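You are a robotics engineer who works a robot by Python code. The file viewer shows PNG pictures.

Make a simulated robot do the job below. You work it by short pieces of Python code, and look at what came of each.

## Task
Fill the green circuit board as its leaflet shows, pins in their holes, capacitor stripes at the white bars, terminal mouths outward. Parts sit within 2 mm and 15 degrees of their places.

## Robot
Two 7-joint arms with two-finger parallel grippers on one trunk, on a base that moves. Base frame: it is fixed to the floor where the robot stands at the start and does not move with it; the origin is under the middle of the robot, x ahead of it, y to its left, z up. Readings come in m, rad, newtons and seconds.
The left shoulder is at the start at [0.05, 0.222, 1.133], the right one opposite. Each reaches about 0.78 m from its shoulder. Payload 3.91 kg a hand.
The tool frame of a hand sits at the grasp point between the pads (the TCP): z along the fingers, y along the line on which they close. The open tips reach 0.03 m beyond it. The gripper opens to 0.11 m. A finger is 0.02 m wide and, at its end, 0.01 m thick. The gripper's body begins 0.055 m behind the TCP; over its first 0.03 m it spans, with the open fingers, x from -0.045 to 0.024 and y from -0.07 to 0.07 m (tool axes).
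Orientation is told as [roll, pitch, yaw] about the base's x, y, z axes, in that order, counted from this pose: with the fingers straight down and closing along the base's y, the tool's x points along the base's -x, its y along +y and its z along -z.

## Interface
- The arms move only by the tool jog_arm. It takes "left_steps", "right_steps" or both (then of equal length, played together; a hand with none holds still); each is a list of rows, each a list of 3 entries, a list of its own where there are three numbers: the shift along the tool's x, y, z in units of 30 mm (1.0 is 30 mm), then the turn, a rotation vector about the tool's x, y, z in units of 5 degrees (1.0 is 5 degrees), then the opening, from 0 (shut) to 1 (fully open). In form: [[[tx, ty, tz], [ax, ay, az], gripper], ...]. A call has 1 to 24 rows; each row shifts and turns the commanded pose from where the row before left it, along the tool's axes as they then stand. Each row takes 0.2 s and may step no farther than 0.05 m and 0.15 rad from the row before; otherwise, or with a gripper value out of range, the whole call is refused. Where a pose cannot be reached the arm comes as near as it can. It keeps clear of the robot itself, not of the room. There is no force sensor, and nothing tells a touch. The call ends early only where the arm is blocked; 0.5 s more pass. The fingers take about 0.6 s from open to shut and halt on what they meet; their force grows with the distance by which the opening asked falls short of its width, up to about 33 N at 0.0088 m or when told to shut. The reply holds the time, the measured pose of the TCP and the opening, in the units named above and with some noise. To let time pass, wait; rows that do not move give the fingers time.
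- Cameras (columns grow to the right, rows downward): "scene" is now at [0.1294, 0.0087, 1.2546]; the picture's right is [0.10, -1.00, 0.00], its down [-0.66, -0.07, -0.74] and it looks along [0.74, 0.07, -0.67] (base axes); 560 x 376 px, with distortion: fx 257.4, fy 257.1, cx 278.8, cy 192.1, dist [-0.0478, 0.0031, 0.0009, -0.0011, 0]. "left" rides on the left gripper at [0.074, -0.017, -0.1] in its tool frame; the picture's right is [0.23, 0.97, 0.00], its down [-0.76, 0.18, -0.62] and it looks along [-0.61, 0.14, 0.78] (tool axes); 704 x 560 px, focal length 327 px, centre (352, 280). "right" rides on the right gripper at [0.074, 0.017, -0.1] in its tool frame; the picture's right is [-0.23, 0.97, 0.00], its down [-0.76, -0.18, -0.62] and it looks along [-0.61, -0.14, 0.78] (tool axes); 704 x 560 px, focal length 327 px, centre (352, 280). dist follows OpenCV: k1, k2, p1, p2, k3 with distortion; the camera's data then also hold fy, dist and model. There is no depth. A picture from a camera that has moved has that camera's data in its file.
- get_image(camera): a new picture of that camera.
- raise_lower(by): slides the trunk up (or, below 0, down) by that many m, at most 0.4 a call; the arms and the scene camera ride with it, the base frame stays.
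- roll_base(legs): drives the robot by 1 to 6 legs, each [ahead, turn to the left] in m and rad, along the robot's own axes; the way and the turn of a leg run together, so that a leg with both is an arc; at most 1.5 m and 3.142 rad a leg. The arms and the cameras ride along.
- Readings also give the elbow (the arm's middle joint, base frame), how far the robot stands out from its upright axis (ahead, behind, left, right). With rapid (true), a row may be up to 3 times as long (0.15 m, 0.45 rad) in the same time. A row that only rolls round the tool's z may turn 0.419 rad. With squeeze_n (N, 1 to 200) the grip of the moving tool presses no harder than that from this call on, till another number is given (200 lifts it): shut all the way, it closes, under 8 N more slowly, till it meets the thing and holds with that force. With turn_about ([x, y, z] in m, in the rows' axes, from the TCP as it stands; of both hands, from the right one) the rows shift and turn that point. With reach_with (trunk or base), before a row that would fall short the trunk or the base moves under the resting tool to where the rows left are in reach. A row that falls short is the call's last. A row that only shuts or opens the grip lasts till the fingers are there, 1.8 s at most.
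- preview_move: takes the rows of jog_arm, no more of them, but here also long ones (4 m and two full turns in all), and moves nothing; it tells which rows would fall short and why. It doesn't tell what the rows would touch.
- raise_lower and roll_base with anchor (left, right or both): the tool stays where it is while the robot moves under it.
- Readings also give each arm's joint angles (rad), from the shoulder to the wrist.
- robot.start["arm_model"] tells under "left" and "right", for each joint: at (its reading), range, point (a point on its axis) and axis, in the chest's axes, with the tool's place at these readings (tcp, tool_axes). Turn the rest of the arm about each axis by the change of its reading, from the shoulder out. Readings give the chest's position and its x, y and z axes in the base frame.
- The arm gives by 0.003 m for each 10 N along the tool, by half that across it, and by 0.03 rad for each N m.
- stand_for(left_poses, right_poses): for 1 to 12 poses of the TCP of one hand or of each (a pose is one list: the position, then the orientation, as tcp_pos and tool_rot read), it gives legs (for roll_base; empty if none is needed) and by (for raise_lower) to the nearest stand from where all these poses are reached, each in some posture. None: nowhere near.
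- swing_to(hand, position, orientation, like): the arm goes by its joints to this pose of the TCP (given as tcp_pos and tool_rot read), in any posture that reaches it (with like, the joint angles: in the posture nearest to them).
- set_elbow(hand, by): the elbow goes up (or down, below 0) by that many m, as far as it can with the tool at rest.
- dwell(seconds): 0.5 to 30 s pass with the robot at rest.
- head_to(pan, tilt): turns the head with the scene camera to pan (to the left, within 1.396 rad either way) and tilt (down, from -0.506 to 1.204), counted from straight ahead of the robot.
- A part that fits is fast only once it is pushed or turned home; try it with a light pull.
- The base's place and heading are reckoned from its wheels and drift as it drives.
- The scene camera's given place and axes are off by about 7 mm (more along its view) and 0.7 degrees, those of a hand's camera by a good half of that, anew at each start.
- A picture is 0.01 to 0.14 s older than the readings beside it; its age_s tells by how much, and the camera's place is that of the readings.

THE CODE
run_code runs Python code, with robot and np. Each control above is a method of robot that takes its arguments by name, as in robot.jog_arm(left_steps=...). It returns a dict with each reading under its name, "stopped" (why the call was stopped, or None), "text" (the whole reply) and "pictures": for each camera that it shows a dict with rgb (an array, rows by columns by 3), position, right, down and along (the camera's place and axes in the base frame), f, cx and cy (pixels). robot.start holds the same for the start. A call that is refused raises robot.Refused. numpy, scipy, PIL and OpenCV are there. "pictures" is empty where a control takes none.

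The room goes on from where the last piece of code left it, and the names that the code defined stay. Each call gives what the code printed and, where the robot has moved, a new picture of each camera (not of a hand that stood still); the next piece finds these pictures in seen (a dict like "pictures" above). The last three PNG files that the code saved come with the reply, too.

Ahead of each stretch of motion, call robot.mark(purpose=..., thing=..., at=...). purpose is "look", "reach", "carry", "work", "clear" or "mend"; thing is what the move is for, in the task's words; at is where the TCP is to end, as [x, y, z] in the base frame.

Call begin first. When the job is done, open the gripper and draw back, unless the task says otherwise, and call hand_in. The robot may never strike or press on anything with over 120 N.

Request:
begin()

```text
The code runs in /workdir/runs/start0.
clock: 0.0
left_tcp_pos: [0.4844, 0.1965, 1.1254]
left_tool_rot: [0.001, -0.001, -0.001]
left_width: 0.1103
left_joint angles: [1.89, 0.635, -1.449, 1.412, -1.356, 1.915, -2.311]
left_elbow: [0.2895, 0.3833, 1.2152]
right_tcp_pos: [0.3582, -0.1841, 1.0884]
right_tool_rot: [-0.002, 0.001, 0.0]
right_width: 0.11
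right_joint angles: [1.613, 0.815, -1.093, 2.03, -1.3, 2.011, -1.861]
right_elbow: [0.2648, -0.4271, 1.1503]
trunk travel left (down, up): [-0.375, 0.107]
robot x, y, heading: [0.0002, 0.001, 0.002]
stands out: [0.532, 0.293, 0.449, 0.495]
chest position: [-0.001, -0.0005, 1.1334]
chest axes: [[1.0, 0.0, 0.0], [0.0, 1.0, 0.0], [0.0, 0.0, 1.0]]
head pan, tilt: [0.098, 0.731]
at 0 s; pictures: scene, right, left
```

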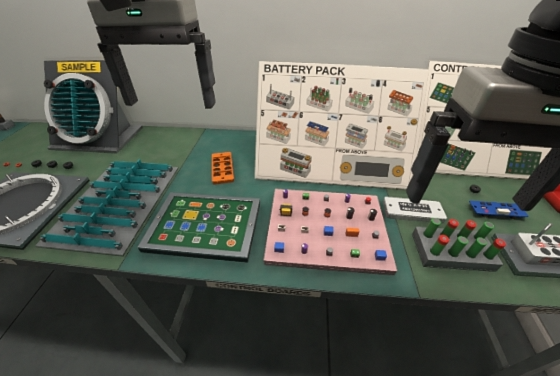

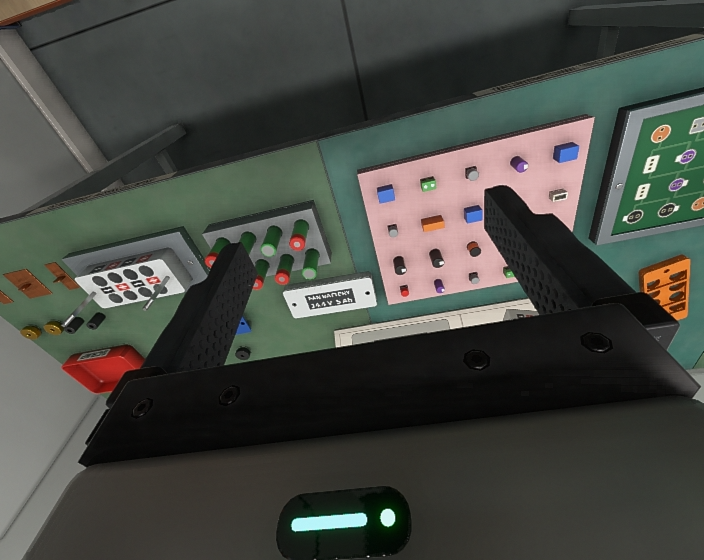

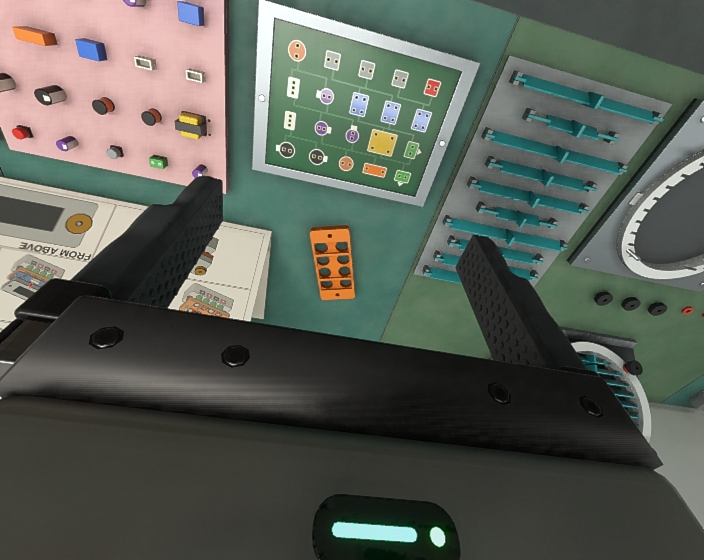

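```python
import cv2, os
from PIL import Image
print(os.getcwd())
print(robot.start.keys())
for k,v in robot.start['pictures'].items():
    print(k,{a:(b if a!='rgb' else b.shape) for a,b in v.items()})
print(robot.start['arm_model'])
def save(rgb,name,box=None,s=1):
    im=rgb if box is None else rgb[box[1]:box[3],box[0]:box[2]]
    if s!=1: im=cv2.resize(im,None,fx=s,fy=s,interpolation=cv2.INTER_CUBIC)
    Image.fromarray(im).save(name)
P=robot.start['pictures']
save(P['scene']['rgb'],'a.png',None,2.5)
save(P['left']['rgb'],'b.png',(240,0,500,220),5)
save(P['right']['rgb'],'c.png',(340,100,620,320),5)
```

```text
/workdir/runs/start0
dict_keys(['stopped', 'text', 'clock', 'left_tcp_pos', 'left_tool_rot', 'left_width', 'left_joint angles', 'left_elbow', 'right_tcp_pos', 'right_tool_rot', 'right_width', 'right_joint angles', 'right_elbow', 'trunk travel left (down, up)', 'robot x, y, heading', 'stands out', 'chest position', 'chest axes', 'head pan, tilt', 'pictures', 'arm_model'])
scene {'position': array([0.1294, 0.0087, 1.2546]), 'right': array([ 0.0974, -0.9952,  0.    ]), 'down': array([-0.6642, -0.065 , -0.7447]), 'along': array([ 0.7412,  0.0726, -0.6673]), 'f': 257.4, 'cx': 278.8, 'cy': 192.1, 'fy': 257.1, 'dist': array([-0.0478,  0.0031,  0.0009, -0.0011,  0.    ]), 'model': 'radial', 'age_s': 0.041, 'rgb': (376, 560, 3)}
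right {'position': array([ 0.284 , -0.1667,  1.1893]), 'right': array([ 0.228 ,  0.9737, -0.0014]), 'down': array([ 0.7613, -0.1774,  0.6236]), 'along': array([ 0.6069, -0.1433, -0.7817]), 'f': 327.1, 'cx': 352.0, 'cy': 280.0, 'age_s': 0.019, 'rgb': (560, 704, 3)}
left {'position': array([0.4096, 0.1788, 1.2276]), 'right': array([-2.284e-01,  9.735e-01, -1.000e-04]), 'down': array([0.7606, 0.1785, 0.6242]), 'along': array([ 0.6077,  0.1424, -0.7812]), 'f': 327.1, 'cx': 352.0, 'cy': 280.0, 'age_s': 0.029, 'rgb': (560, 704, 3)}
{'left': {'at': [1.89106, 0.63443, -1.44862, 1.41162, -1.35612, 1.91393, -2.31082], 'range': [[-1.15192, 2.96706], [-0.40143, 2.56563], [-2.56563, 2.56563], [0.03491, 2.51327], [-2.86234, 2.86234], [-2.00713, 2.00713], [-3.00197, 3.00197]], 'point': [[0.05, 0.1578, 0.0], [0.05, 0.2222, 0.0], [0.1182, 0.2752, 0.0226], [0.2879, 0.3827, 0.0815], [0.3598, 0.3328, 0.1166], [0.4841, 0.1966, 0.1826], [0.4842, 0.1967, 0.1276]], 'axis': [[0.0, -1.0, 0.0], [-0.3148, 0.0, 0.9492], [-0.7644, -0.5928, -0.2535], [0.381, -0.0981, -0.9194], [-0.6347, 0.6953, -0.3372], [0.7381, 0.6747, 0.0021], [-0.0021, -0.0008, 1.0]], 'slides': [False, False, False, False, False, False, False], 'tcp': [0.4845, 0.1968, -0.0074], 'tool_axes': [[-1.0, -0.0005, -0.0021], [-0.0005, 1.0, 0.0008], [0.0021, 0.0008, -1.0]]}, 'right': {'at': [1.61338, 0.81577, -1.09205, 2.02912, -1.30097, 2.00992, -1.86052], 'range': [[-1.15192, 2.96706], [-0.40143, 2.56563], [-2.56563, 2.56563], [0.03491, 2.51327], [-2.86234, 2.86234], [-2.00713, 2.00713], [-3.00197, 3.00197]], 'point': [[0.05, -0.1578, 0.0], [0.05, -0.2222, 0.0], [0.1111, -0.2873, 0.0026], [0.2663, -0.4268, 0.0184], [0.3079, -0.3545, 0.0624], [0.3586, -0.1846, 0.1455], [0.3586, -0.1846, 0.0905]], 'axis': [[0.0, -1.0, 0.0], [0.0426, 0.0, -0.9991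], [0.6847, -0.7283, 0.0292], [-0.373, -0.3157, 0.8725], [0.2587, 0.8677, 0.4245], [-0.9582, 0.2859, -0.0006], [0.0003, -0.0009, -1.0]], 'slides': [False, False, False, False, False, False, False], 'tcp': [0.3587, -0.1848, -0.0445], 'tool_axes': [[-1.0, 0.0003, -0.0003], [0.0003, 1.0, -0.0009], [0.0003, -0.0009, -1.0]]}}
at 0 s; pictures: a.png, b.png, c.png
```

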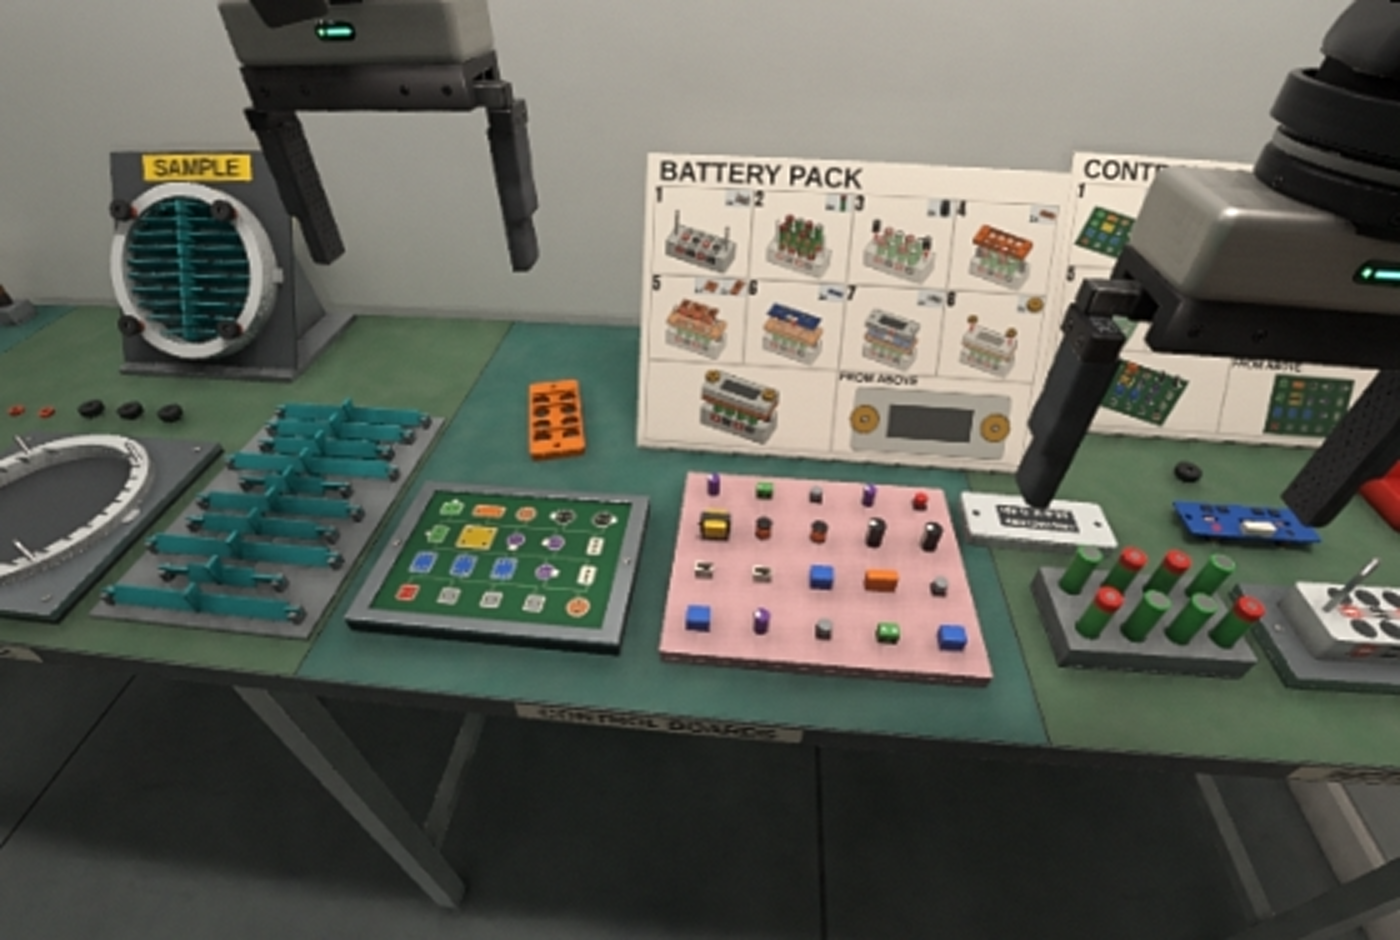

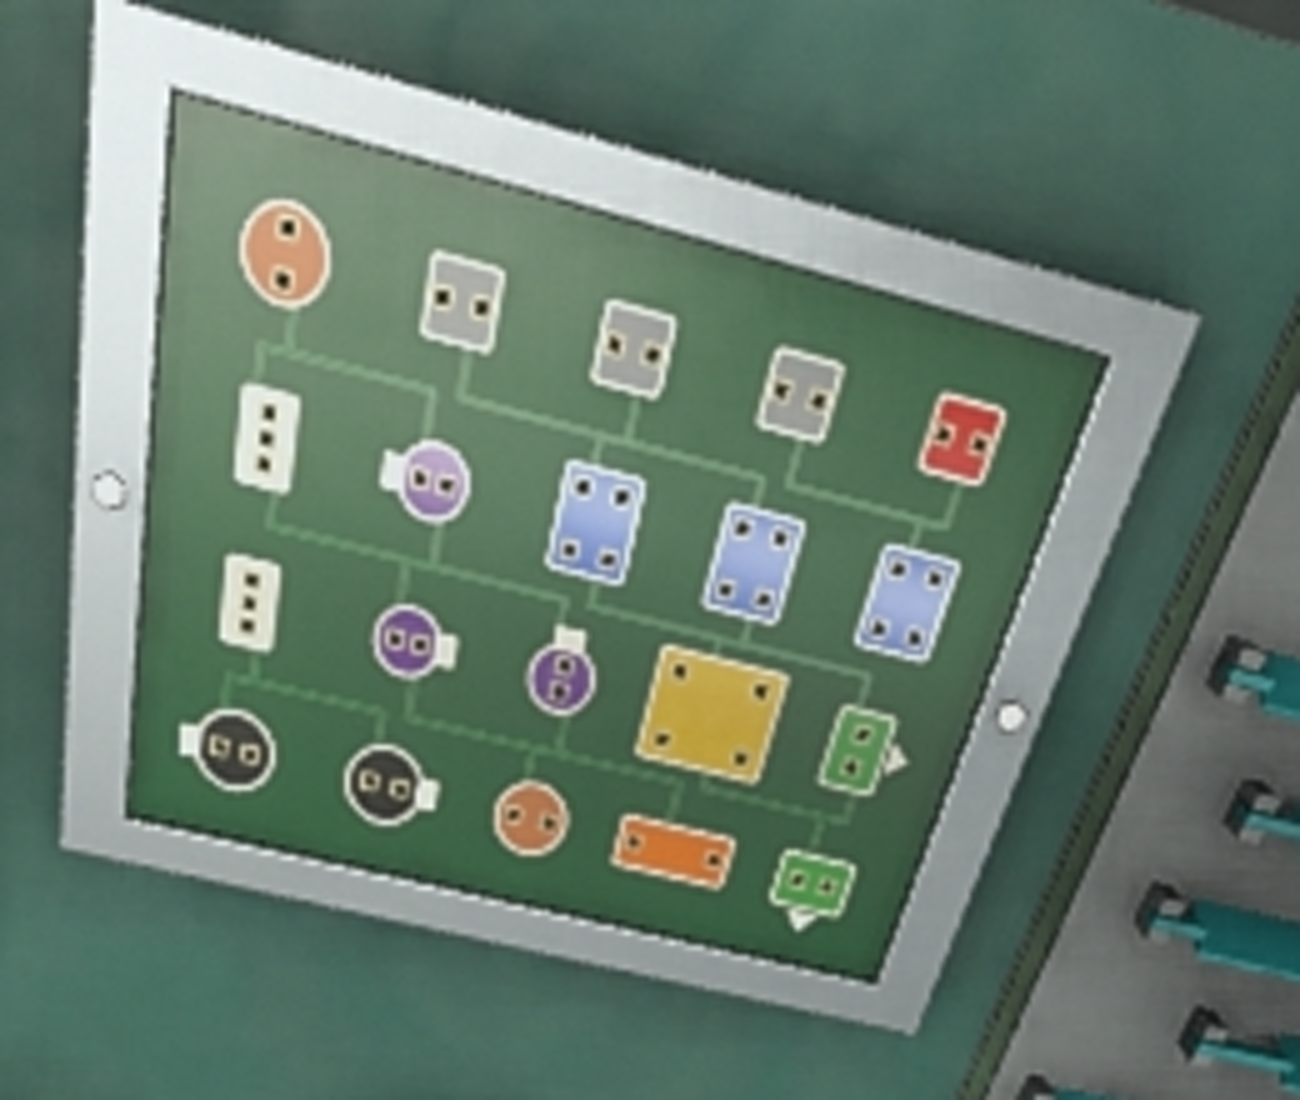

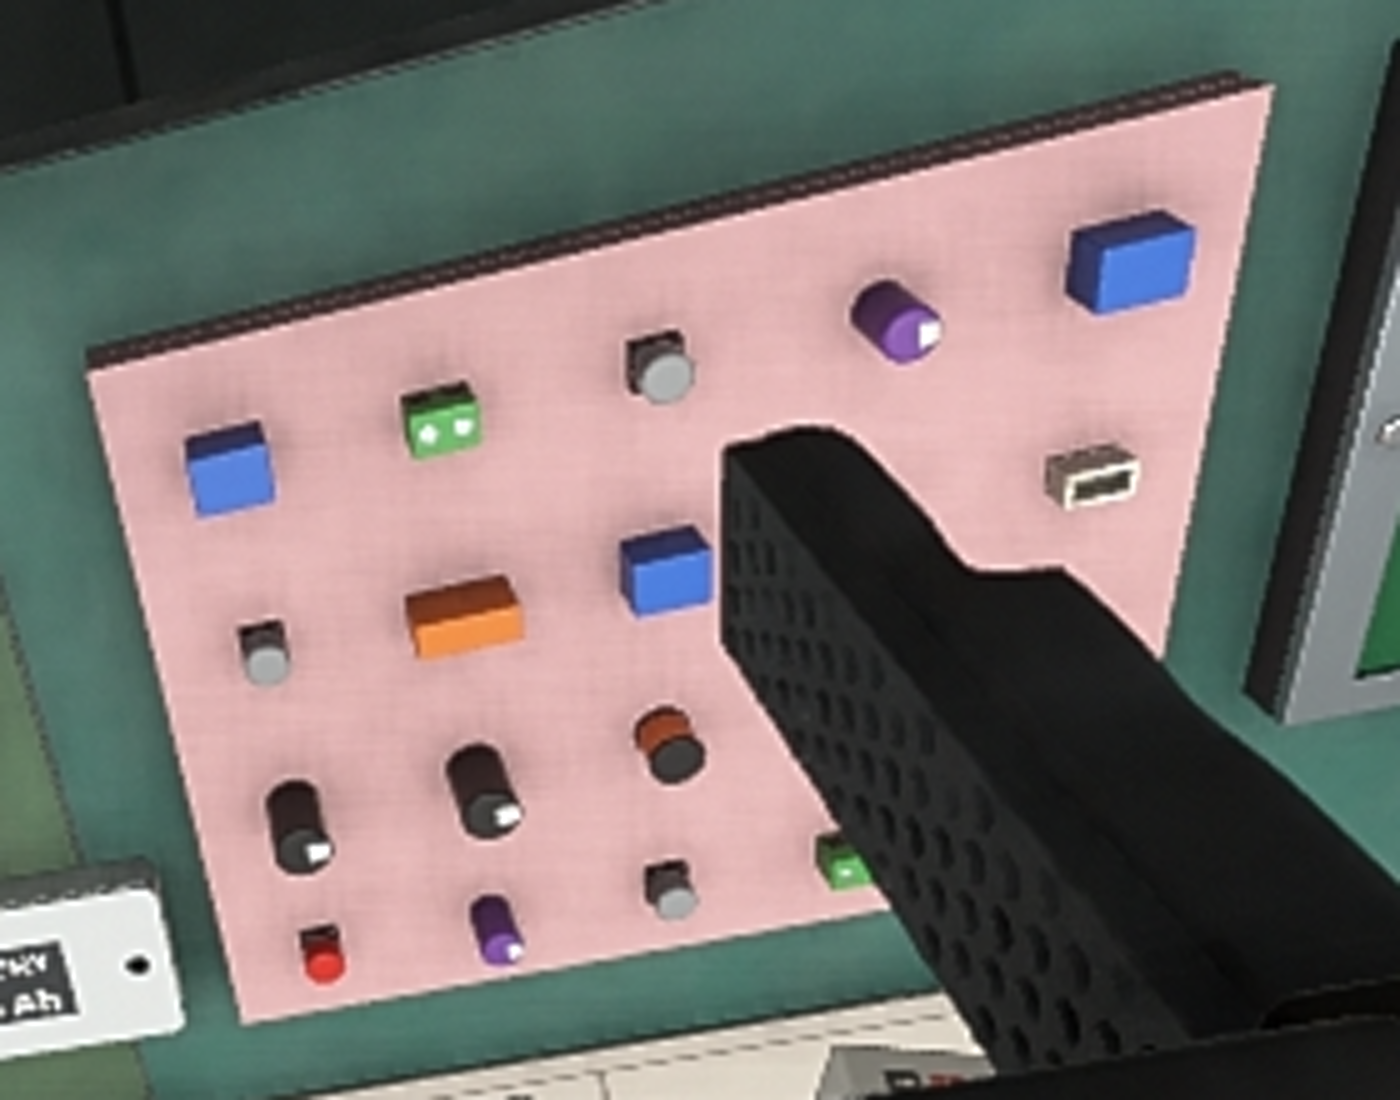

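```python
from scipy.spatial.transform import Rotation as Rot
from scipy.optimize import least_squares
np.set_printoptions(precision=4,suppress=True,linewidth=160)
def camR(c): 
    M=np.array([c['right'],c['down'],c['along']]).T
    U,_,Vt=np.linalg.svd(M); return U@Vt
def ray(c,uv):
    fy=c.get('fy',c['f'])
    if 'dist' in c:
        K=np.array([[c['f'],0,c['cx']],[0,fy,c['cy']],[0,0,1]])
        xy=cv2.undistortPoints(np.array([[uv]],float),K,np.array(c['dist'],float))[0,0]
    else: xy=((uv[0]-c['cx'])/c['f'],(uv[1]-c['cy'])/fy)
    d=camR(c)@np.array([xy[0],xy[1],1.]); return np.array(c['position'],float),d/np.linalg.norm(d)
def proj(c,X):
    X=np.atleast_2d(X); p=(X-c['position'])@camR(c)
    x=p[:,0]/p[:,2]; y=p[:,1]/p[:,2]
    if 'dist' in c:
        k1,k2,p1,p2,k3=c['dist']; r2=x*x+y*y; s=1+k1*r2+k2*r2**2+k3*r2**3
        x,y=x*s+2*p1*x*y+p2*(r2+2*x*x), y*s+p1*(r2+2*y*y)+2*p2*x*y
    return np.c_[c['f']*x+c['cx'],c.get('fy',c['f'])*y+c['cy']]
def onz(c,uv,z):
    o,d=ray(c,uv); return o+d*(z-o[2])/d[2]
def tri(obs):
    A=np.zeros((3,3));b=np.zeros(3)
    for c,uv in obs:
        o,d=ray(c,uv); M=np.eye(3)-np.outer(d,d); A+=M;b+=M@o
    X=np.linalg.solve(A,b)
    return X,[np.round(proj(c,X)[0]-uv,1) for c,uv in obs]
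S,L,Rr=P['scene'],P['left'],P['right']
l=lambda x,y:(240+x/5,y/5); r=lambda x,y:(340+x/5,100+y/5); s=lambda x,y:(x/2.5,y/2.5)
print('board red',tri([(L,l(962,440)),(S,s(407,592))]))
print('board orange',tri([(L,l(285,253)),(S,s(578,607)),(Rr,(661,133))]))
print('board black',tri([(L,l(235,750)),(S,s(603,519)),(Rr,(634,216))]))
print('board green',tri([(L,l(812,883)),(S,s(452,508))]))
print('mat near left',tri([(Rr,r(1273,88)),(S,s(660,652))]))
print('mat near right',tri([(Rr,r(88,372)),(S,s(991,677))]))
print('mat far left',tri([(L,(226,193)),(S,s(688,472))]))
print('blue top',tri([(L,(191,15)),(Rr,r(1145,268)),(S,s(697,612))]))
for z in (0.86,0.88,0.9):
    print(z,'leaflet bottom', onz(S,s(1075,432),z), onz(S,s(1340,445),z), 'battery', onz(S,s(638,445),z),onz(S,s(1020,470),z))
```

```text
board red (array([0.4438, 0.2804, 0.8253]), [array([ 4.9, -1.7]), array([ 2.6, -0.6])])
board orange (array([0.448 , 0.1334, 0.8196]), [array([3.4, 1.7]), array([ 3. , -0.7]), array([ 3.5, -3.5])])
board black (array([0.5489, 0.1336, 0.8207]), [array([2.5, 1.1]), array([ 2.4, -0.2]), array([ 2.8, -1.7])])
board green (array([0.5423, 0.2788, 0.8293]), [array([ 3.7, -1.2]), array([ 2. , -0.6])])
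mat near left (array([0.4234, 0.0686, 0.8012]), [array([-1.2, -1.6]), array([-0.4, -1. ])])
mat near right (array([ 0.4246, -0.1959,  0.8025]), [array([-2.1, -2.1]), array([-1.2, -1.5])])
mat far left (array([0.6148, 0.0634, 0.8302]), [array([ 1.7, -1. ]), array([ 0.7, -0.6])])
blue top (array([0.4425, 0.0343, 0.8332]), [array([3.4, 2.4]), array([ 2.8, -3.2]), array([ 2.5, -0.8])])
0.86 leaflet bottom [ 0.6795 -0.3266  0.86  ] [ 0.6883 -0.6076  0.86  ] battery [0.6136 0.1141 0.86  ] [ 0.6123 -0.2521  0.86  ]
0.88 leaflet bottom [ 0.6516 -0.3096  0.88  ] [ 0.66   -0.5764  0.88  ] battery [0.589  0.1088 0.88  ] [ 0.5878 -0.2389  0.88  ]
0.9 leaflet bottom [ 0.6237 -0.2926  0.9   ] [ 0.6317 -0.5452  0.9   ] battery [0.5645 0.1035 0.9   ] [ 0.5633 -0.2256  0.9   ]
at 0 s; pictures: none, as the robot has not moved
```

```python
R0=np.diag([-1.,1,-1])
def Rof(rpy): return Rot.from_euler('xyz',rpy).as_matrix()@R0
def rpyof(R): return Rot.from_matrix(R@R0.T).as_euler('xyz')
last=dict(robot.start)
def pose(hand,rd=None):
    rd=rd or last
    return np.array(rd[hand+'_tcp_pos'],float),Rof(rd[hand+'_tool_rot'])
def rows_from(p,R,seq):
    rows=[]
    for q,Q,g in seq:
        t=R.T@(q-p)/0.03; a=Rot.from_matrix(R.T@Q).as_rotvec()/np.radians(5)
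        rows.append([t.tolist(),a.tolist(),float(np.clip(g,0,1))]); p,R=q,Q
    return rows
def line(p,R,q,Q,g0,g1,n=None,vmax=0.045,wmax=0.14):
    rv=Rot.from_matrix(Q@R.T).as_rotvec()
    if n is None: n=int(np.ceil(max(np.linalg.norm(q-p)/vmax,np.linalg.norm(rv)/wmax,1)*1.35))
    u=np.arange(1,n+1)/n; sm=0.45*u+0.55*(0.5-0.5*np.cos(np.pi*u))
    return [(p+(q-p)*k,Rot.from_rotvec(rv*k).as_matrix()@R,g0+(g1-g0)*k) for k in sm]
p,R=pose('right')
q=np.array([0.60,-0.52,1.09]);Q=Rof([0,-np.radians(45),np.radians(-5)])
seq=line(p,R,q,Q,1,1); rows=rows_from(p,R,seq)
print(len(rows)); print(robot.preview_move(right_steps=rows)['text'])
# where would the leaflet be in the picture
def handcam(hand,p,R):
    c0=P[hand]; p0,Rr0=pose(hand,robot.start)
    t=Rr0.T@(c0['position']-p0); M=R@Rr0.T@camR(c0)
    return dict(position=p+R@t,right=M[:,0],down=M[:,1],along=M[:,2],f=c0['f'],cx=c0['cx'],cy=c0['cy'])
for xx in (0.80,0.85,0.9):
    o,d=ray(S,s(1075,153)); print(o+d*(xx-o[0])/d[0])
for xx in (0.69,0.75,0.8):
    o,d=ray(S,s(648,153)); o2,d2=ray(S,s(1070,175));print('bat',o+d*(xx-o[0])/d[0],o2+d2*(xx-o2[0])/d2[0])
print(onz(S,s(638,445),0.8),onz(S,s(1020,470),0.8))
c=handcam('right',q,Q)
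print(proj(c,np.array([[0.765,-0.38,0.8],[0.765,-0.8,0.8],[0.85,-0.38,1.07],[0.85,-0.8,1.07]])))
```

```text
13
right hand would fall short: row 13 (row 13: joint 7 at its end (1 is at the shoulder); short by 0.009 m and 0.017 rad; another posture of the arm reaches the last pose; with reach_with the robot looks for a place from which the rows are in reach)
[ 0.8    -0.2816  1.0941]
[ 0.85   -0.3032  1.0821]
[ 0.9    -0.3249  1.0702]
bat [0.69   0.1038 1.1074] [ 0.69   -0.2359  1.1039]
bat [0.75   0.114  1.0916] [ 0.75   -0.2621  1.0877]
bat [0.8    0.1225 1.0785] [ 0.8    -0.2839  1.0743]
[0.6872 0.1302 0.8   ] [ 0.6857 -0.2917  0.8   ]
[[495.9142 -58.8286]
 [119.1334  91.531 ]
 [537.4055 252.1408]
 [194.0351 317.2695]]
at 0 s; pictures: scene
```

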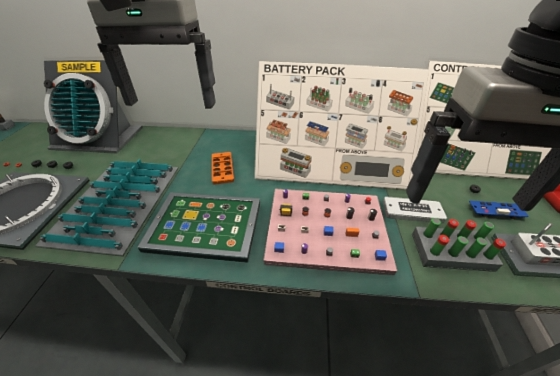

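```python
AM=robot.start['arm_model']
def fk(hand,qj,chest=None):
    m=AM[hand]; p=np.array(m['tcp'],float); R=np.array(m['tool_axes'],float).T
    el=np.array(m['point'][3],float)
    for i in range(6,-1,-1):
        a=np.array(m['axis'][i],float); a/=np.linalg.norm(a); o=np.array(m['point'][i],float)
        T=Rot.from_rotvec(a*(qj[i]-m['at'][i])).as_matrix(); p=o+T@(p-o); R=T@R
        if i<3: el=o+T@(el-o)
    ch=np.array(last['chest position']) if chest is None else chest
    return p+ch,R,el+ch
print(fk('left',last['left_joint angles']))
p,R=pose('right')
LF=np.array([[0.765,-0.33,0.8],[0.765,-0.75,0.8],[0.89,-0.33,1.07],[0.89,-0.75,1.07]])
for q,pit,yaw in [([0.60,-0.45,1.06],38,-15),([0.62,-0.46,1.05],35,-15),([0.62,-0.46,1.05],40,-20),([0.58,-0.46,1.05],40,-15)]:
    q=np.array(q);Q=Rof([0,-np.radians(pit),np.radians(yaw)])
    rows=rows_from(p,R,line(p,R,q,Q,1,1))
    print(q,pit,yaw,robot.preview_move(right_steps=rows)['text'])
    print(proj(handcam('right',q,Q),LF).round().tolist())
```

```text
(array([0.4833, 0.1967, 1.1254]), array([[-1.    , -0.0006,  0.    ],
       [-0.0006,  1.    ,  0.0018],
       [-0.    ,  0.0018, -1.    ]]), array([0.2869, 0.3823, 1.2146]))
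[ 0.6  -0.45  1.06] 38 -15 every row is in reach
[[511.0, -6.0], [182.0, 166.0], [578.0, 305.0], [258.0, 360.0]]
[ 0.62 -0.46  1.05] 35 -15 every row is in reach
[[524.0, -5.0], [181.0, 175.0], [602.0, 324.0], [255.0, 379.0]]
[ 0.62 -0.46  1.05] 40 -20 every row is in reach
[[549.0, -69.0], [193.0, 159.0], [628.0, 297.0], [278.0, 355.0]]
[ 0.58 -0.46  1.05] 40 -15 every row is in reach
[[527.0, 2.0], [196.0, 167.0], [585.0, 306.0], [271.0, 356.0]]
at 0 s; pictures: scene
```

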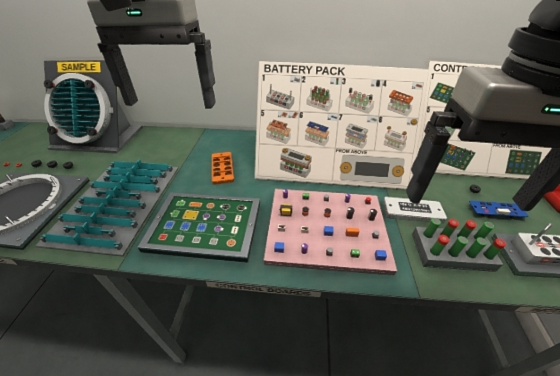

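```python
from matplotlib.path import Path as MP
```

```text
Traceback (most recent call last):
  File "code5", line 2, in <module>
    from matplotlib.path import Path as MP
ModuleNotFoundError: No module named 'matplotlib'
at 0 s; pictures: none, as the robot has not moved
```

```python
maskR=np.ones((560,704),np.uint8)
cv2.fillPoly(maskR,[np.array([[0,560],[0,500],[80,460],[115,375],[150,355],[225,238],[258,238],[235,355],[535,310],[480,228],[480,180],[515,180],[565,208],[645,290],[704,320],[704,560]])],0)
maskR[:8]=0;maskR[:,:8]=0;maskR[:,-8:]=0
uu,vv=np.meshgrid(np.linspace(0,1,12),np.linspace(0.02,0.92,10))
G=LF[0]+uu.ravel()[:,None]*(LF[1]-LF[0])+vv.ravel()[:,None]*(LF[2]-LF[0])
res=[]
for x in (0.5,0.54,0.58,0.62):
  for y in (-0.42,-0.46,-0.5,-0.54):
    for z in (0.98,1.02,1.06,1.1):
      for pit in (35,40,45,50,55):
        for yaw in (-25,-15,-5,5):
          Q=Rof([0,-np.radians(pit),np.radians(yaw)]); uv=proj(handcam('right',np.array([x,y,z]),Q),G)
          ii=uv.round().astype(int); ok=(ii[:,0]>=0)&(ii[:,0]<704)&(ii[:,1]>=0)&(ii[:,1]<560)
          v=np.zeros(len(G)); v[ok]=maskR[ii[ok,1],ii[ok,0]]
          if v.mean()>0.96:
              res.append((cv2.contourArea(cv2.convexHull(uv.astype(np.float32))),v.mean(),x,y,z,pit,yaw))
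res.sort(reverse=True)
for r_ in res[:12]:
    q=np.array(r_[2:5]);Q=Rof([0,-np.radians(r_[5]),np.radians(r_[6])])
    print(r_, robot.preview_move(right_steps=rows_from(p,R,line(p,R,q,Q,1,1)))['text'][:90])
```

```text
(73775.69026521145, np.float64(0.9666666666666667), 0.54, -0.42, 1.1, 50, 5) every row is in reach
(67185.6331849136, np.float64(0.9666666666666667), 0.5, -0.42, 1.1, 55, 5) every row is in reach
(62304.75122971056, np.float64(0.9666666666666667), 0.5, -0.5, 1.1, 50, 5) right hand would fall short: row 10, 11 (row 10: joint 7 at its end (1 is at the shoulder)
(61400.26408544382, np.float64(0.9666666666666667), 0.5, -0.46, 1.1, 50, 5) every row is in reach
at 0 s; pictures: scene
```

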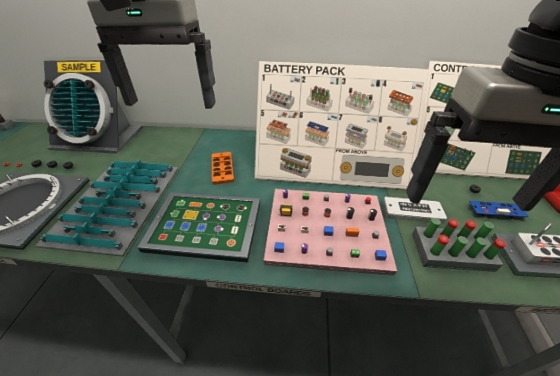

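```python
q=np.array([0.54,-0.43,1.10]);Q=Rof([0,-np.radians(50),np.radians(4)])
rows=rows_from(p,R,line(p,R,q,Q,1,1))
robot.mark(purpose='look',thing='leaflet of the circuit board',at=q.tolist())
last=robot.jog_arm(right_steps=rows)
print(last['text'])
lf1=robot.get_image(camera='right')['pictures']['right']
save(lf1['rgb'][::-1,::-1],'a.png',(50,200,650,560),2.5)
```

```text
clock: 2.5
left_tcp_pos: [0.4844, 0.1967, 1.1254]
left_tool_rot: [0.001, -0.001, -0.001]
left_width: 0.1103
left_joint angles: [1.894, 0.634, -1.449, 1.408, -1.354, 1.916, -2.313]
left_elbow: [0.2856, 0.3823, 1.2151]
right_tcp_pos: [0.5405, -0.4292, 1.1001]
right_tool_rot: [0.0, -0.874, 0.072]
right_width: 0.11
right_joint angles: [1.513, 1.365, -1.204, 1.691, -1.775, 1.037, -2.855]
right_elbow: [0.1297, -0.5089, 1.1315]
right joints allow a turn about the tool's z of: [5.76, -0.175]
trunk travel left (down, up): [-0.375, 0.107]
robot x, y, heading: [0.0002, 0.001, 0.002]
stands out: [0.574, 0.293, 0.449, 0.568]
chest position: [0.0007, 0.0009, 1.1302]
chest axes: [[1.0, 0.0, 0.0], [0.0, 1.0, -0.0002], [0.0, 0.0002, 1.0]]
head pan, tilt: [0.098, 0.731]
at 2 s; pictures: scene, right, a.png
```

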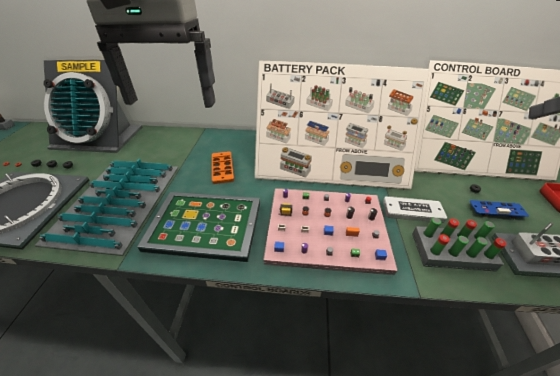

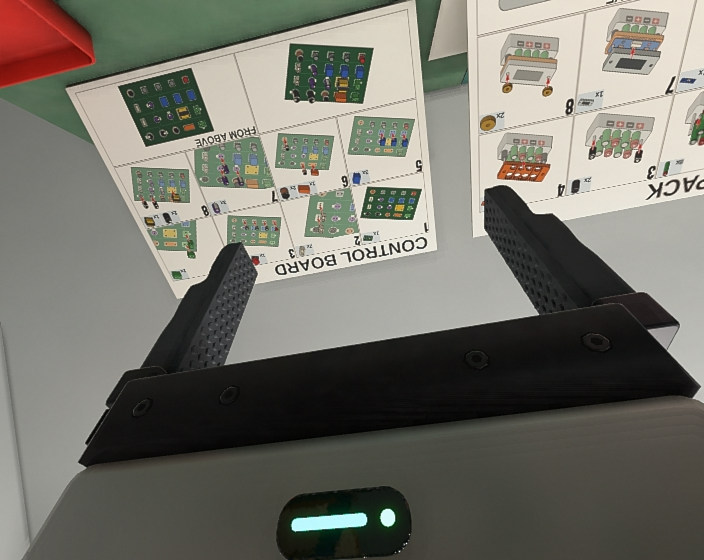

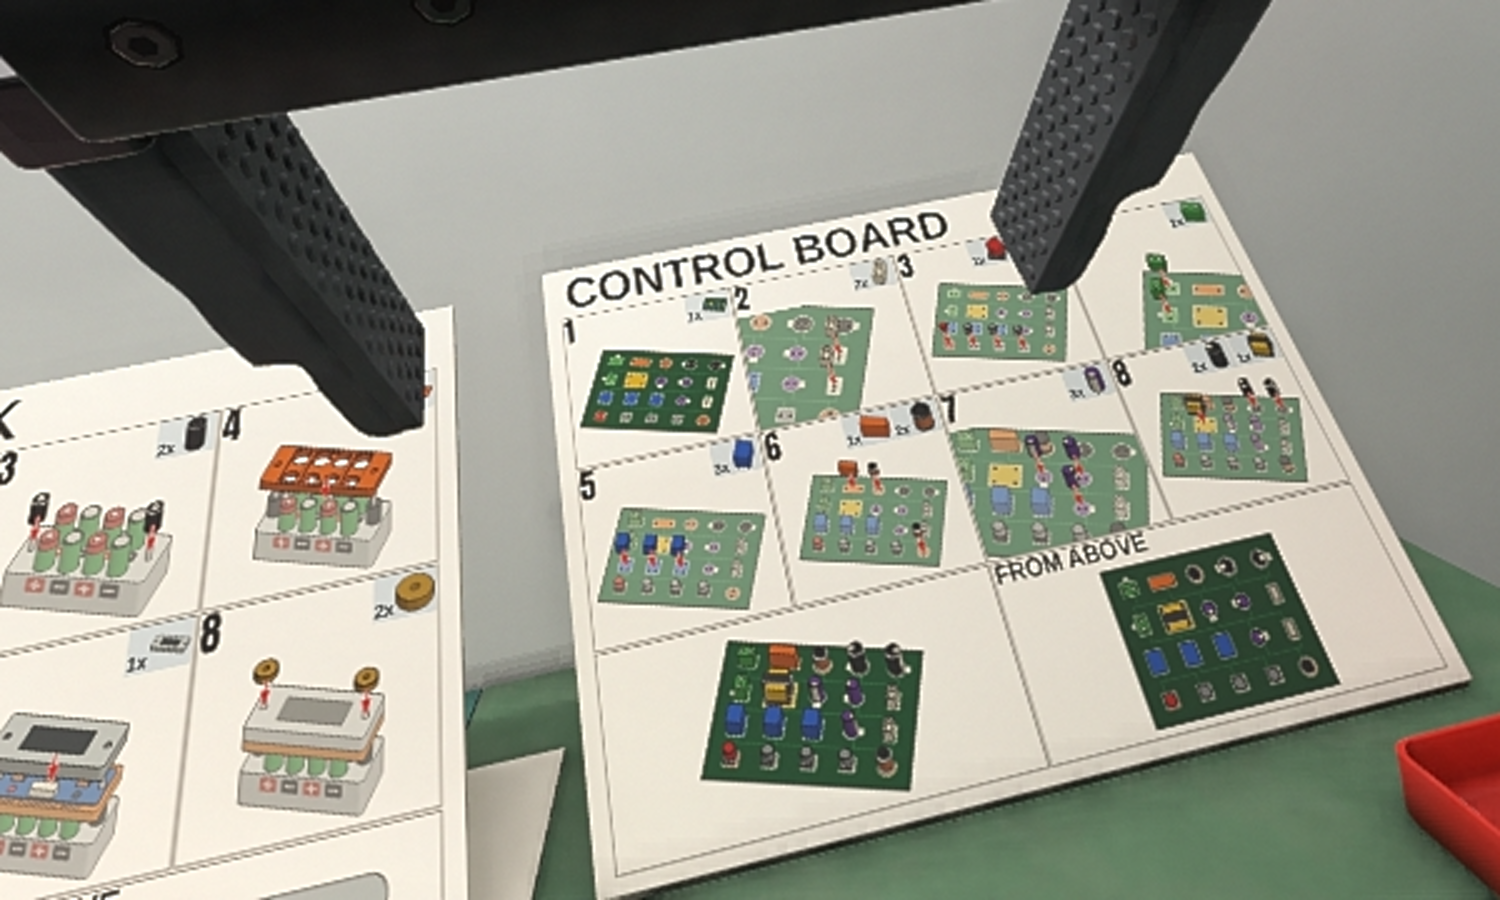

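```python
def grab(cam,n=4):
    cs=[robot.get_image(camera=cam) for _ in range(n)]
    c=dict(cs[-1]['pictures'][cam]); c['rgb']=np.mean([x['pictures'][cam]['rgb'].astype(np.float32) for x in cs],0).round().astype(np.uint8)
    c['all']=cs
    return c
lf=grab('right',6)
print(lf['all'][0].keys())
for x in lf['all']: print(x['clock'] if 'clock' in x else None,x.get('right_tcp_pos'),x.get('right_tool_rot'),x['pictures']['right']['position'],x['pictures']['right']['along'])
src=np.float32([[704-1-(50+x/2.5),560-1-(200+y/2.5)] for x,y in [(543,273),(1192,153),(1470,680),(597,900)]])
H=cv2.getPerspectiveTransform(src,np.float32([[0,0],[2100,0],[2100,1500],[0,1500]]))
W=cv2.warpPerspective(lf['rgb'],H,(2100,1500),flags=cv2.INTER_CUBIC)
save(W,'a.png',(0,100,2100,1050),0.75); save(W,'b.png',(200,1000,2000,1500),0.9)
```

```text
dict_keys(['stopped', 'text', 'taken', 'pictures'])
None None None [ 0.4143 -0.4209  1.109 ] [ 0.9967 -0.0729 -0.0352]
None None None [ 0.4143 -0.4209  1.109 ] [ 0.9967 -0.0729 -0.0352]
None None None [ 0.4143 -0.4209  1.109 ] [ 0.9967 -0.0729 -0.0352]
None None None [ 0.4143 -0.4209  1.109 ] [ 0.9967 -0.0729 -0.0352]
None None None [ 0.4143 -0.4209  1.109 ] [ 0.9967 -0.0729 -0.0352]
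None None None [ 0.4143 -0.4209  1.109 ] [ 0.9967 -0.0729 -0.0352]
at 2 s; pictures: a.png, b.png
```

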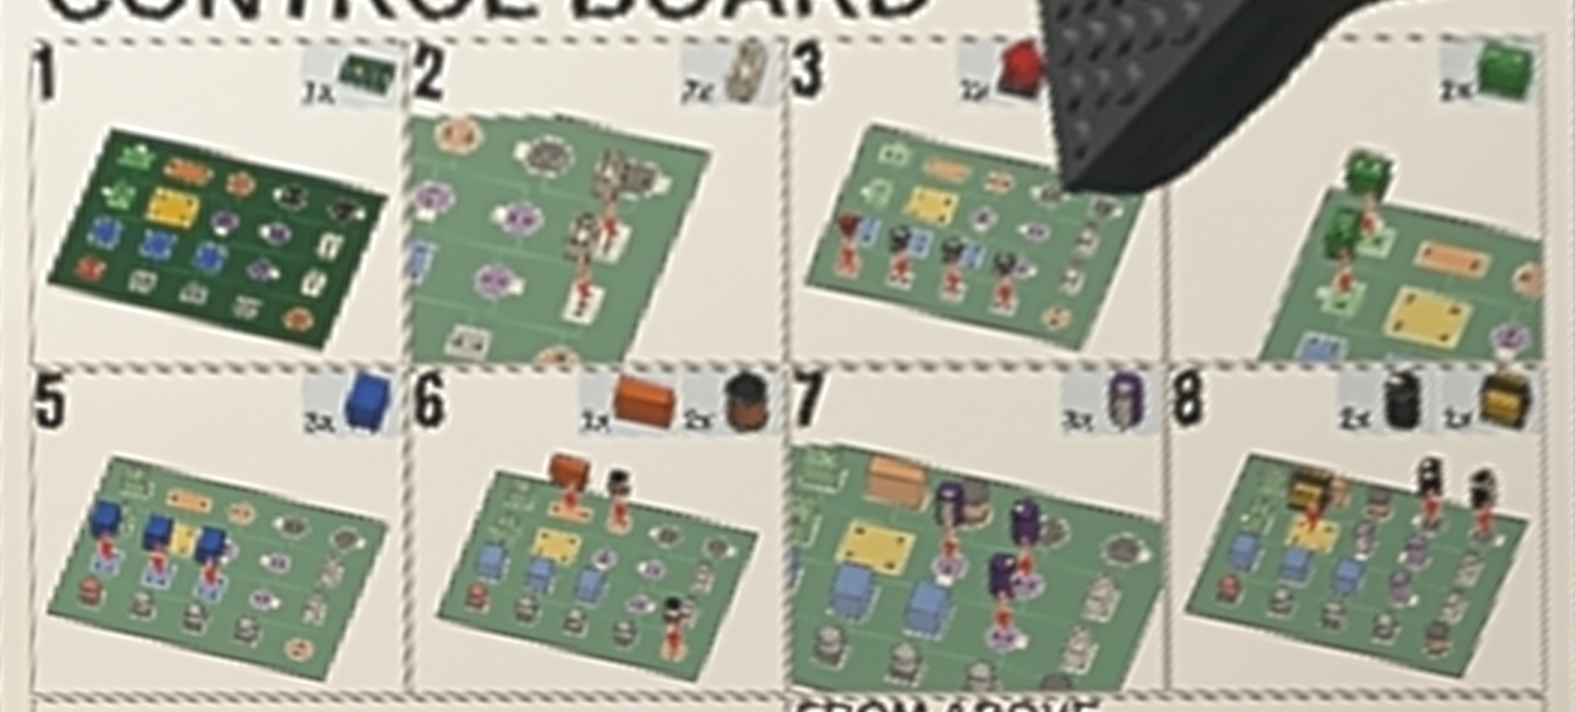

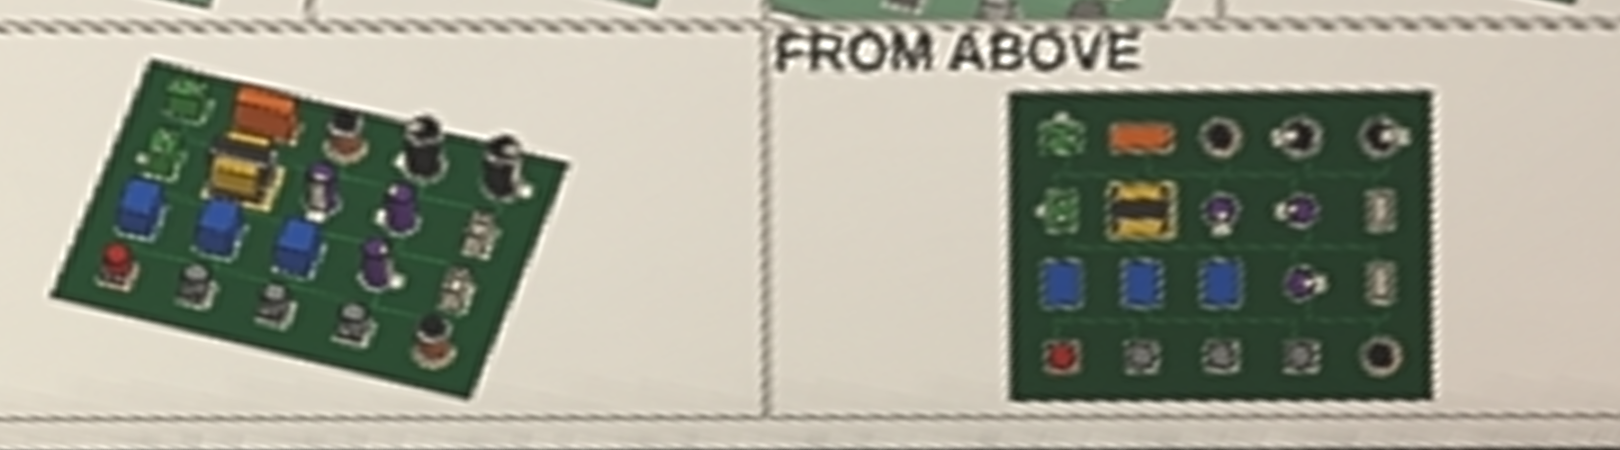

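```python
print('leg foot',onz(S,s(452,900),0),onz(S,s(432,845),0))
print('table edge',onz(S,s(0,648),0.8),onz(S,s(300,677),0.8),onz(S,s(1050,745),0.8),onz(S,s(1400,780),0.8))
print('right leg', onz(S,s(1265,915),0))
for z in (0,0.4,0.7,0.8): print(z,onz(Rr,(5,35),z),onz(Rr,(100,165),z),onz(Rr,(170,130),z),onz(Rr,(600,12),z))
poses=[[0.595,-0.175,0.85,0,0,0],[0.595,-0.175,0.90,0,0,0],[0.44,-0.17,0.85,0,0,1.57],[0.44,0.28,0.85,0,0,0],[0.55,0.28,0.85,0,0,1.57],[0.55,0.13,0.86,0,0,3.1],[0.59,0.04,0.85,0,0,0]]
print(robot.stand_for(left_poses=poses))
sc=grab('scene',4); save(sc['rgb'],'a.png',(120,170,420,300),5)
```

```text
leg foot [0.4075 0.4576 0.    ] [0.4893 0.5261 0.    ]
table edge [0.3619 0.6322 0.8   ] [0.3681 0.3516 0.8   ] [ 0.3686 -0.2296  0.8   ] [ 0.3581 -0.4865  0.8   ]
right leg [ 0.4996 -0.9424  0.    ]
0 [ 0.0883 -1.1615  0.    ] [ 0.4786 -1.1551  0.    ] [ 0.43   -0.8396  0.    ] [0.4274 0.5138 0.    ]
0.4 [ 0.1541 -0.8269  0.4   ] [ 0.4131 -0.8227  0.4   ] [ 0.3809 -0.6133  0.4   ] [0.3792 0.2849 0.4   ]
0.7 [ 0.2035 -0.576   0.7   ] [ 0.3641 -0.5734  0.7   ] [ 0.344  -0.4436  0.7   ] [0.343  0.1133 0.7   ]
0.8 [ 0.22   -0.4923  0.8   ] [ 0.3477 -0.4903  0.8   ] [ 0.3318 -0.387   0.8   ] [0.331  0.0561 0.8   ]
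{'stopped': None, 'text': 'legs: [[0.0, -0.785], [0.2121, 0.0], [0.0, 0.785]]\nby: 0.0', 'legs': [[0.0, -0.785], [0.2121, 0.0], [0.0, 0.785]], 'by': 0.0, 'pictures': {}}
at 2 s; pictures: scene, a.png
```

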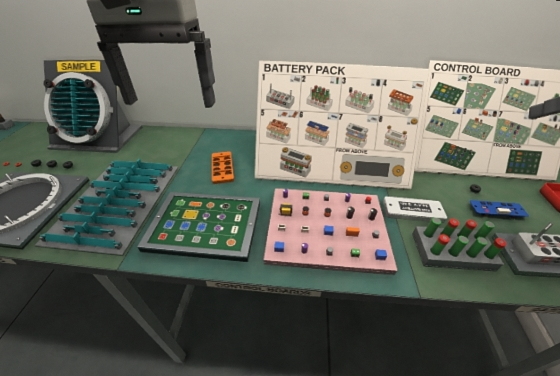

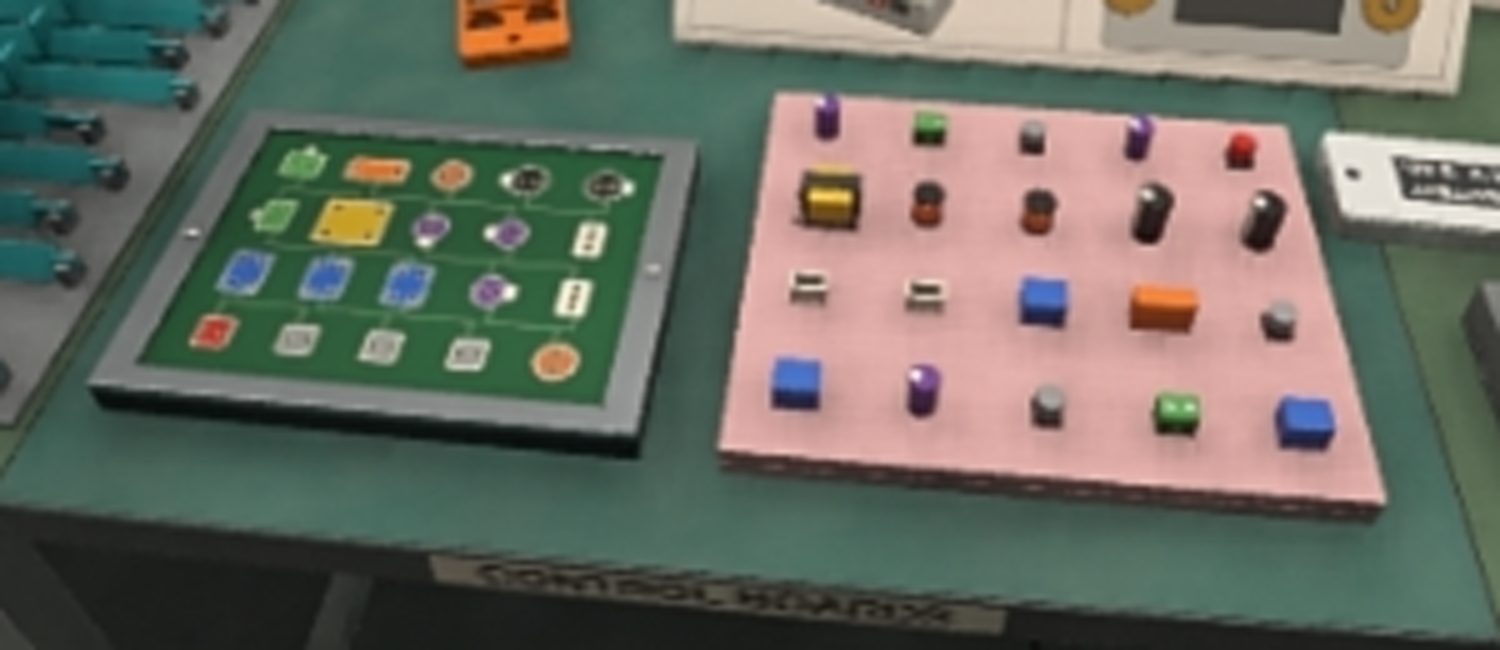

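```python
L0=grab('left',4)
robot.mark(purpose='reach',thing='parts on the pink mat',at=[0.58,-0.05,1.125])
last=robot.roll_base(legs=[[0.06,-0.45]])
print(last['text'])
robot.mark(purpose='look',thing='green circuit board and its parts',at=list(last['left_tcp_pos']))
last=robot.head_to(pan=0.72,tilt=0.85)
print(last['text'])
```

```text
clock: 4.4
left_tcp_pos: [0.5795, -0.0431, 1.126]
left_tool_rot: [0.0, -0.003, -0.443]
left_width: 0.1103
left_joint angles: [1.894, 0.632, -1.447, 1.407, -1.356, 1.918, -2.313]
left_elbow: [0.4849, 0.206, 1.2165]
right_tcp_pos: [0.3601, -0.6332, 1.0998]
right_tool_rot: [0.001, -0.875, -0.373]
right_width: 0.11
right_joint angles: [1.51, 1.368, -1.203, 1.695, -1.773, 1.031, -2.854]
right_elbow: [-0.0457, -0.5283, 1.1344]
trunk travel left (down, up): [-0.373, 0.109]
robot x, y, heading: [0.0561, -0.0196, -0.441]
stands out: [0.573, 0.293, 0.449, 0.568]
chest position: [0.0575, -0.0132, 1.1316]
chest axes: [[0.9031, -0.4294, 0.0002], [0.4294, 0.9031, -0.0003], [0.0, 0.0003, 1.0]]
head pan, tilt: [0.098, 0.731]
clock: 5.8
left_tcp_pos: [0.5806, -0.0441, 1.1259]
left_tool_rot: [0.0, -0.003, -0.443]
left_width: 0.1103
left_joint angles: [1.894, 0.632, -1.447, 1.407, -1.356, 1.916, -2.313]
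left_elbow: [0.4849, 0.206, 1.2165]
right_tcp_pos: [0.3613, -0.6348, 1.0994]
right_tool_rot: [0.0, -0.875, -0.373]
right_width: 0.11
right_joint angles: [1.511, 1.368, -1.203, 1.695, -1.773, 1.033, -2.854]
right_elbow: [-0.0457, -0.5283, 1.1344]
trunk travel left (down, up): [-0.373, 0.109]
robot x, y, heading: [0.0562, -0.0197, -0.443]
stands out: [0.573, 0.293, 0.448, 0.568]
chest position: [0.0576, -0.0135, 1.1316]
chest axes: [[0.9029, -0.4299, 0.0], [0.4299, 0.9029, 0.0], [0.0, 0.0, 1.0]]
head pan, tilt: [0.721, 0.848]
at 6 s; pictures: scene, right, left
```

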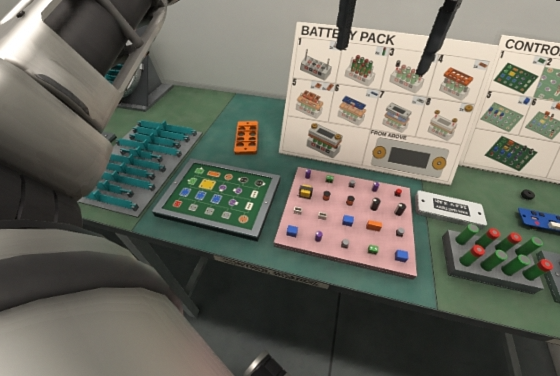

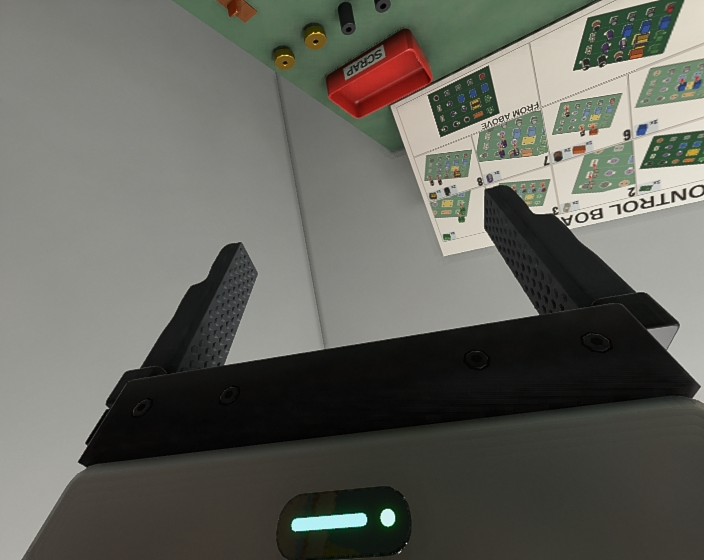

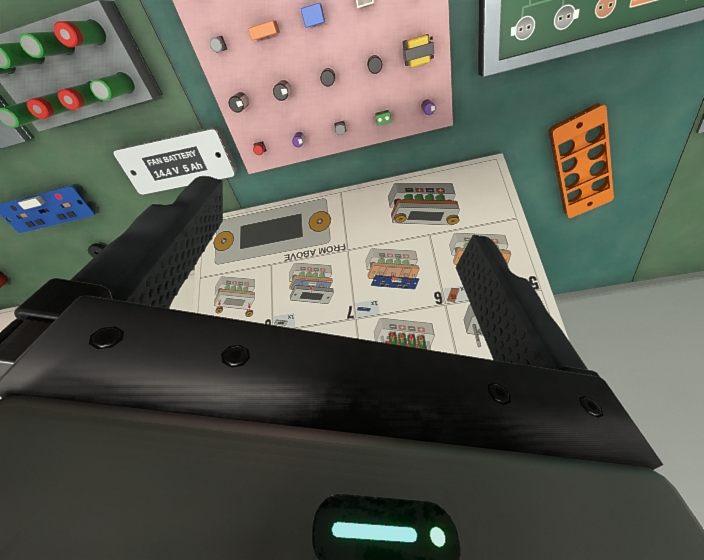

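```python
L1=grab('left',4); rd1=last
a=[x['pictures']['left'] for x in L1['all']]
print([np.abs(x['rgb'].astype(int)-a[0]['rgb']).mean() for x in a],[x['position'] for x in a], L1['all'][0]['text'], L1['all'][0]['taken'])
def ortho(c,z,x0,x1,y0,y1,res):
    xs=np.arange(x1,x0,-res); ys=np.arange(y1,y0,-res)
    Y,X=np.meshgrid(ys,xs); uv=proj(c,np.c_[X.ravel(),Y.ravel(),np.full(X.size,z)]).astype(np.float32)
    return cv2.remap(c['rgb'],uv[:,0].reshape(X.shape),uv[:,1].reshape(X.shape),cv2.INTER_CUBIC)
save(ortho(L0,0.82,0.41,0.59,0.09,0.32,0.0002),'a.png')
for rd,c in ((robot.start,P['left']),(rd1,L1)):
    p,R=pose('left',rd); print(R.T@(c['position']-p), (R.T@camR(c)).T)
p,R=pose('left',rd1)
tips=np.array([[sx*0.01,sy*0.05515,0.03] for sy in(-1,1) for sx in (1,-1)])
print(proj(L1,p+tips@R.T))
g=lambda im,ga=0.5:(255*(im/255.)**ga).astype(np.uint8)
A=g(L1['rgb']); 
save(np.hstack([cv2.resize(A[160:320,110:250],None,fx=5,fy=5,interpolation=cv2.INTER_CUBIC),cv2.resize(A[220:380,440:580],None,fx=5,fy=5,interpolation=cv2.INTER_CUBIC)]),'b.png')
save(L1['rgb'],'c.png',(190,0,470,180),5)
```

```text
[np.float64(0.0), np.float64(4.975498004599567), np.float64(5.030767214556277), np.float64(4.668360220508658)] [array([ 0.5046, -0.0283,  1.2279]), array([ 0.5046, -0.0283,  1.2279]), array([ 0.5046, -0.0283,  1.2279]), array([ 0.5046, -0.0283,  1.2279])] taken 
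[ 0.0747 -0.0177 -0.1023] [[ 0.2294  0.9733  0.0009]
 [-0.761   0.1799 -0.6233]
 [-0.6068  0.1423  0.782 ]]
[ 0.0751 -0.0183 -0.1022] [[ 0.226   0.9741 -0.0006]
 [-0.7623  0.1765 -0.6227]
 [-0.6065  0.1412  0.7825]]
[[231.618  186.9376]
 [231.4942 227.74  ]
 [473.0547 237.9185]
 [455.2437 271.1423]]
at 6 s; pictures: a.png, b.png, c.png
```

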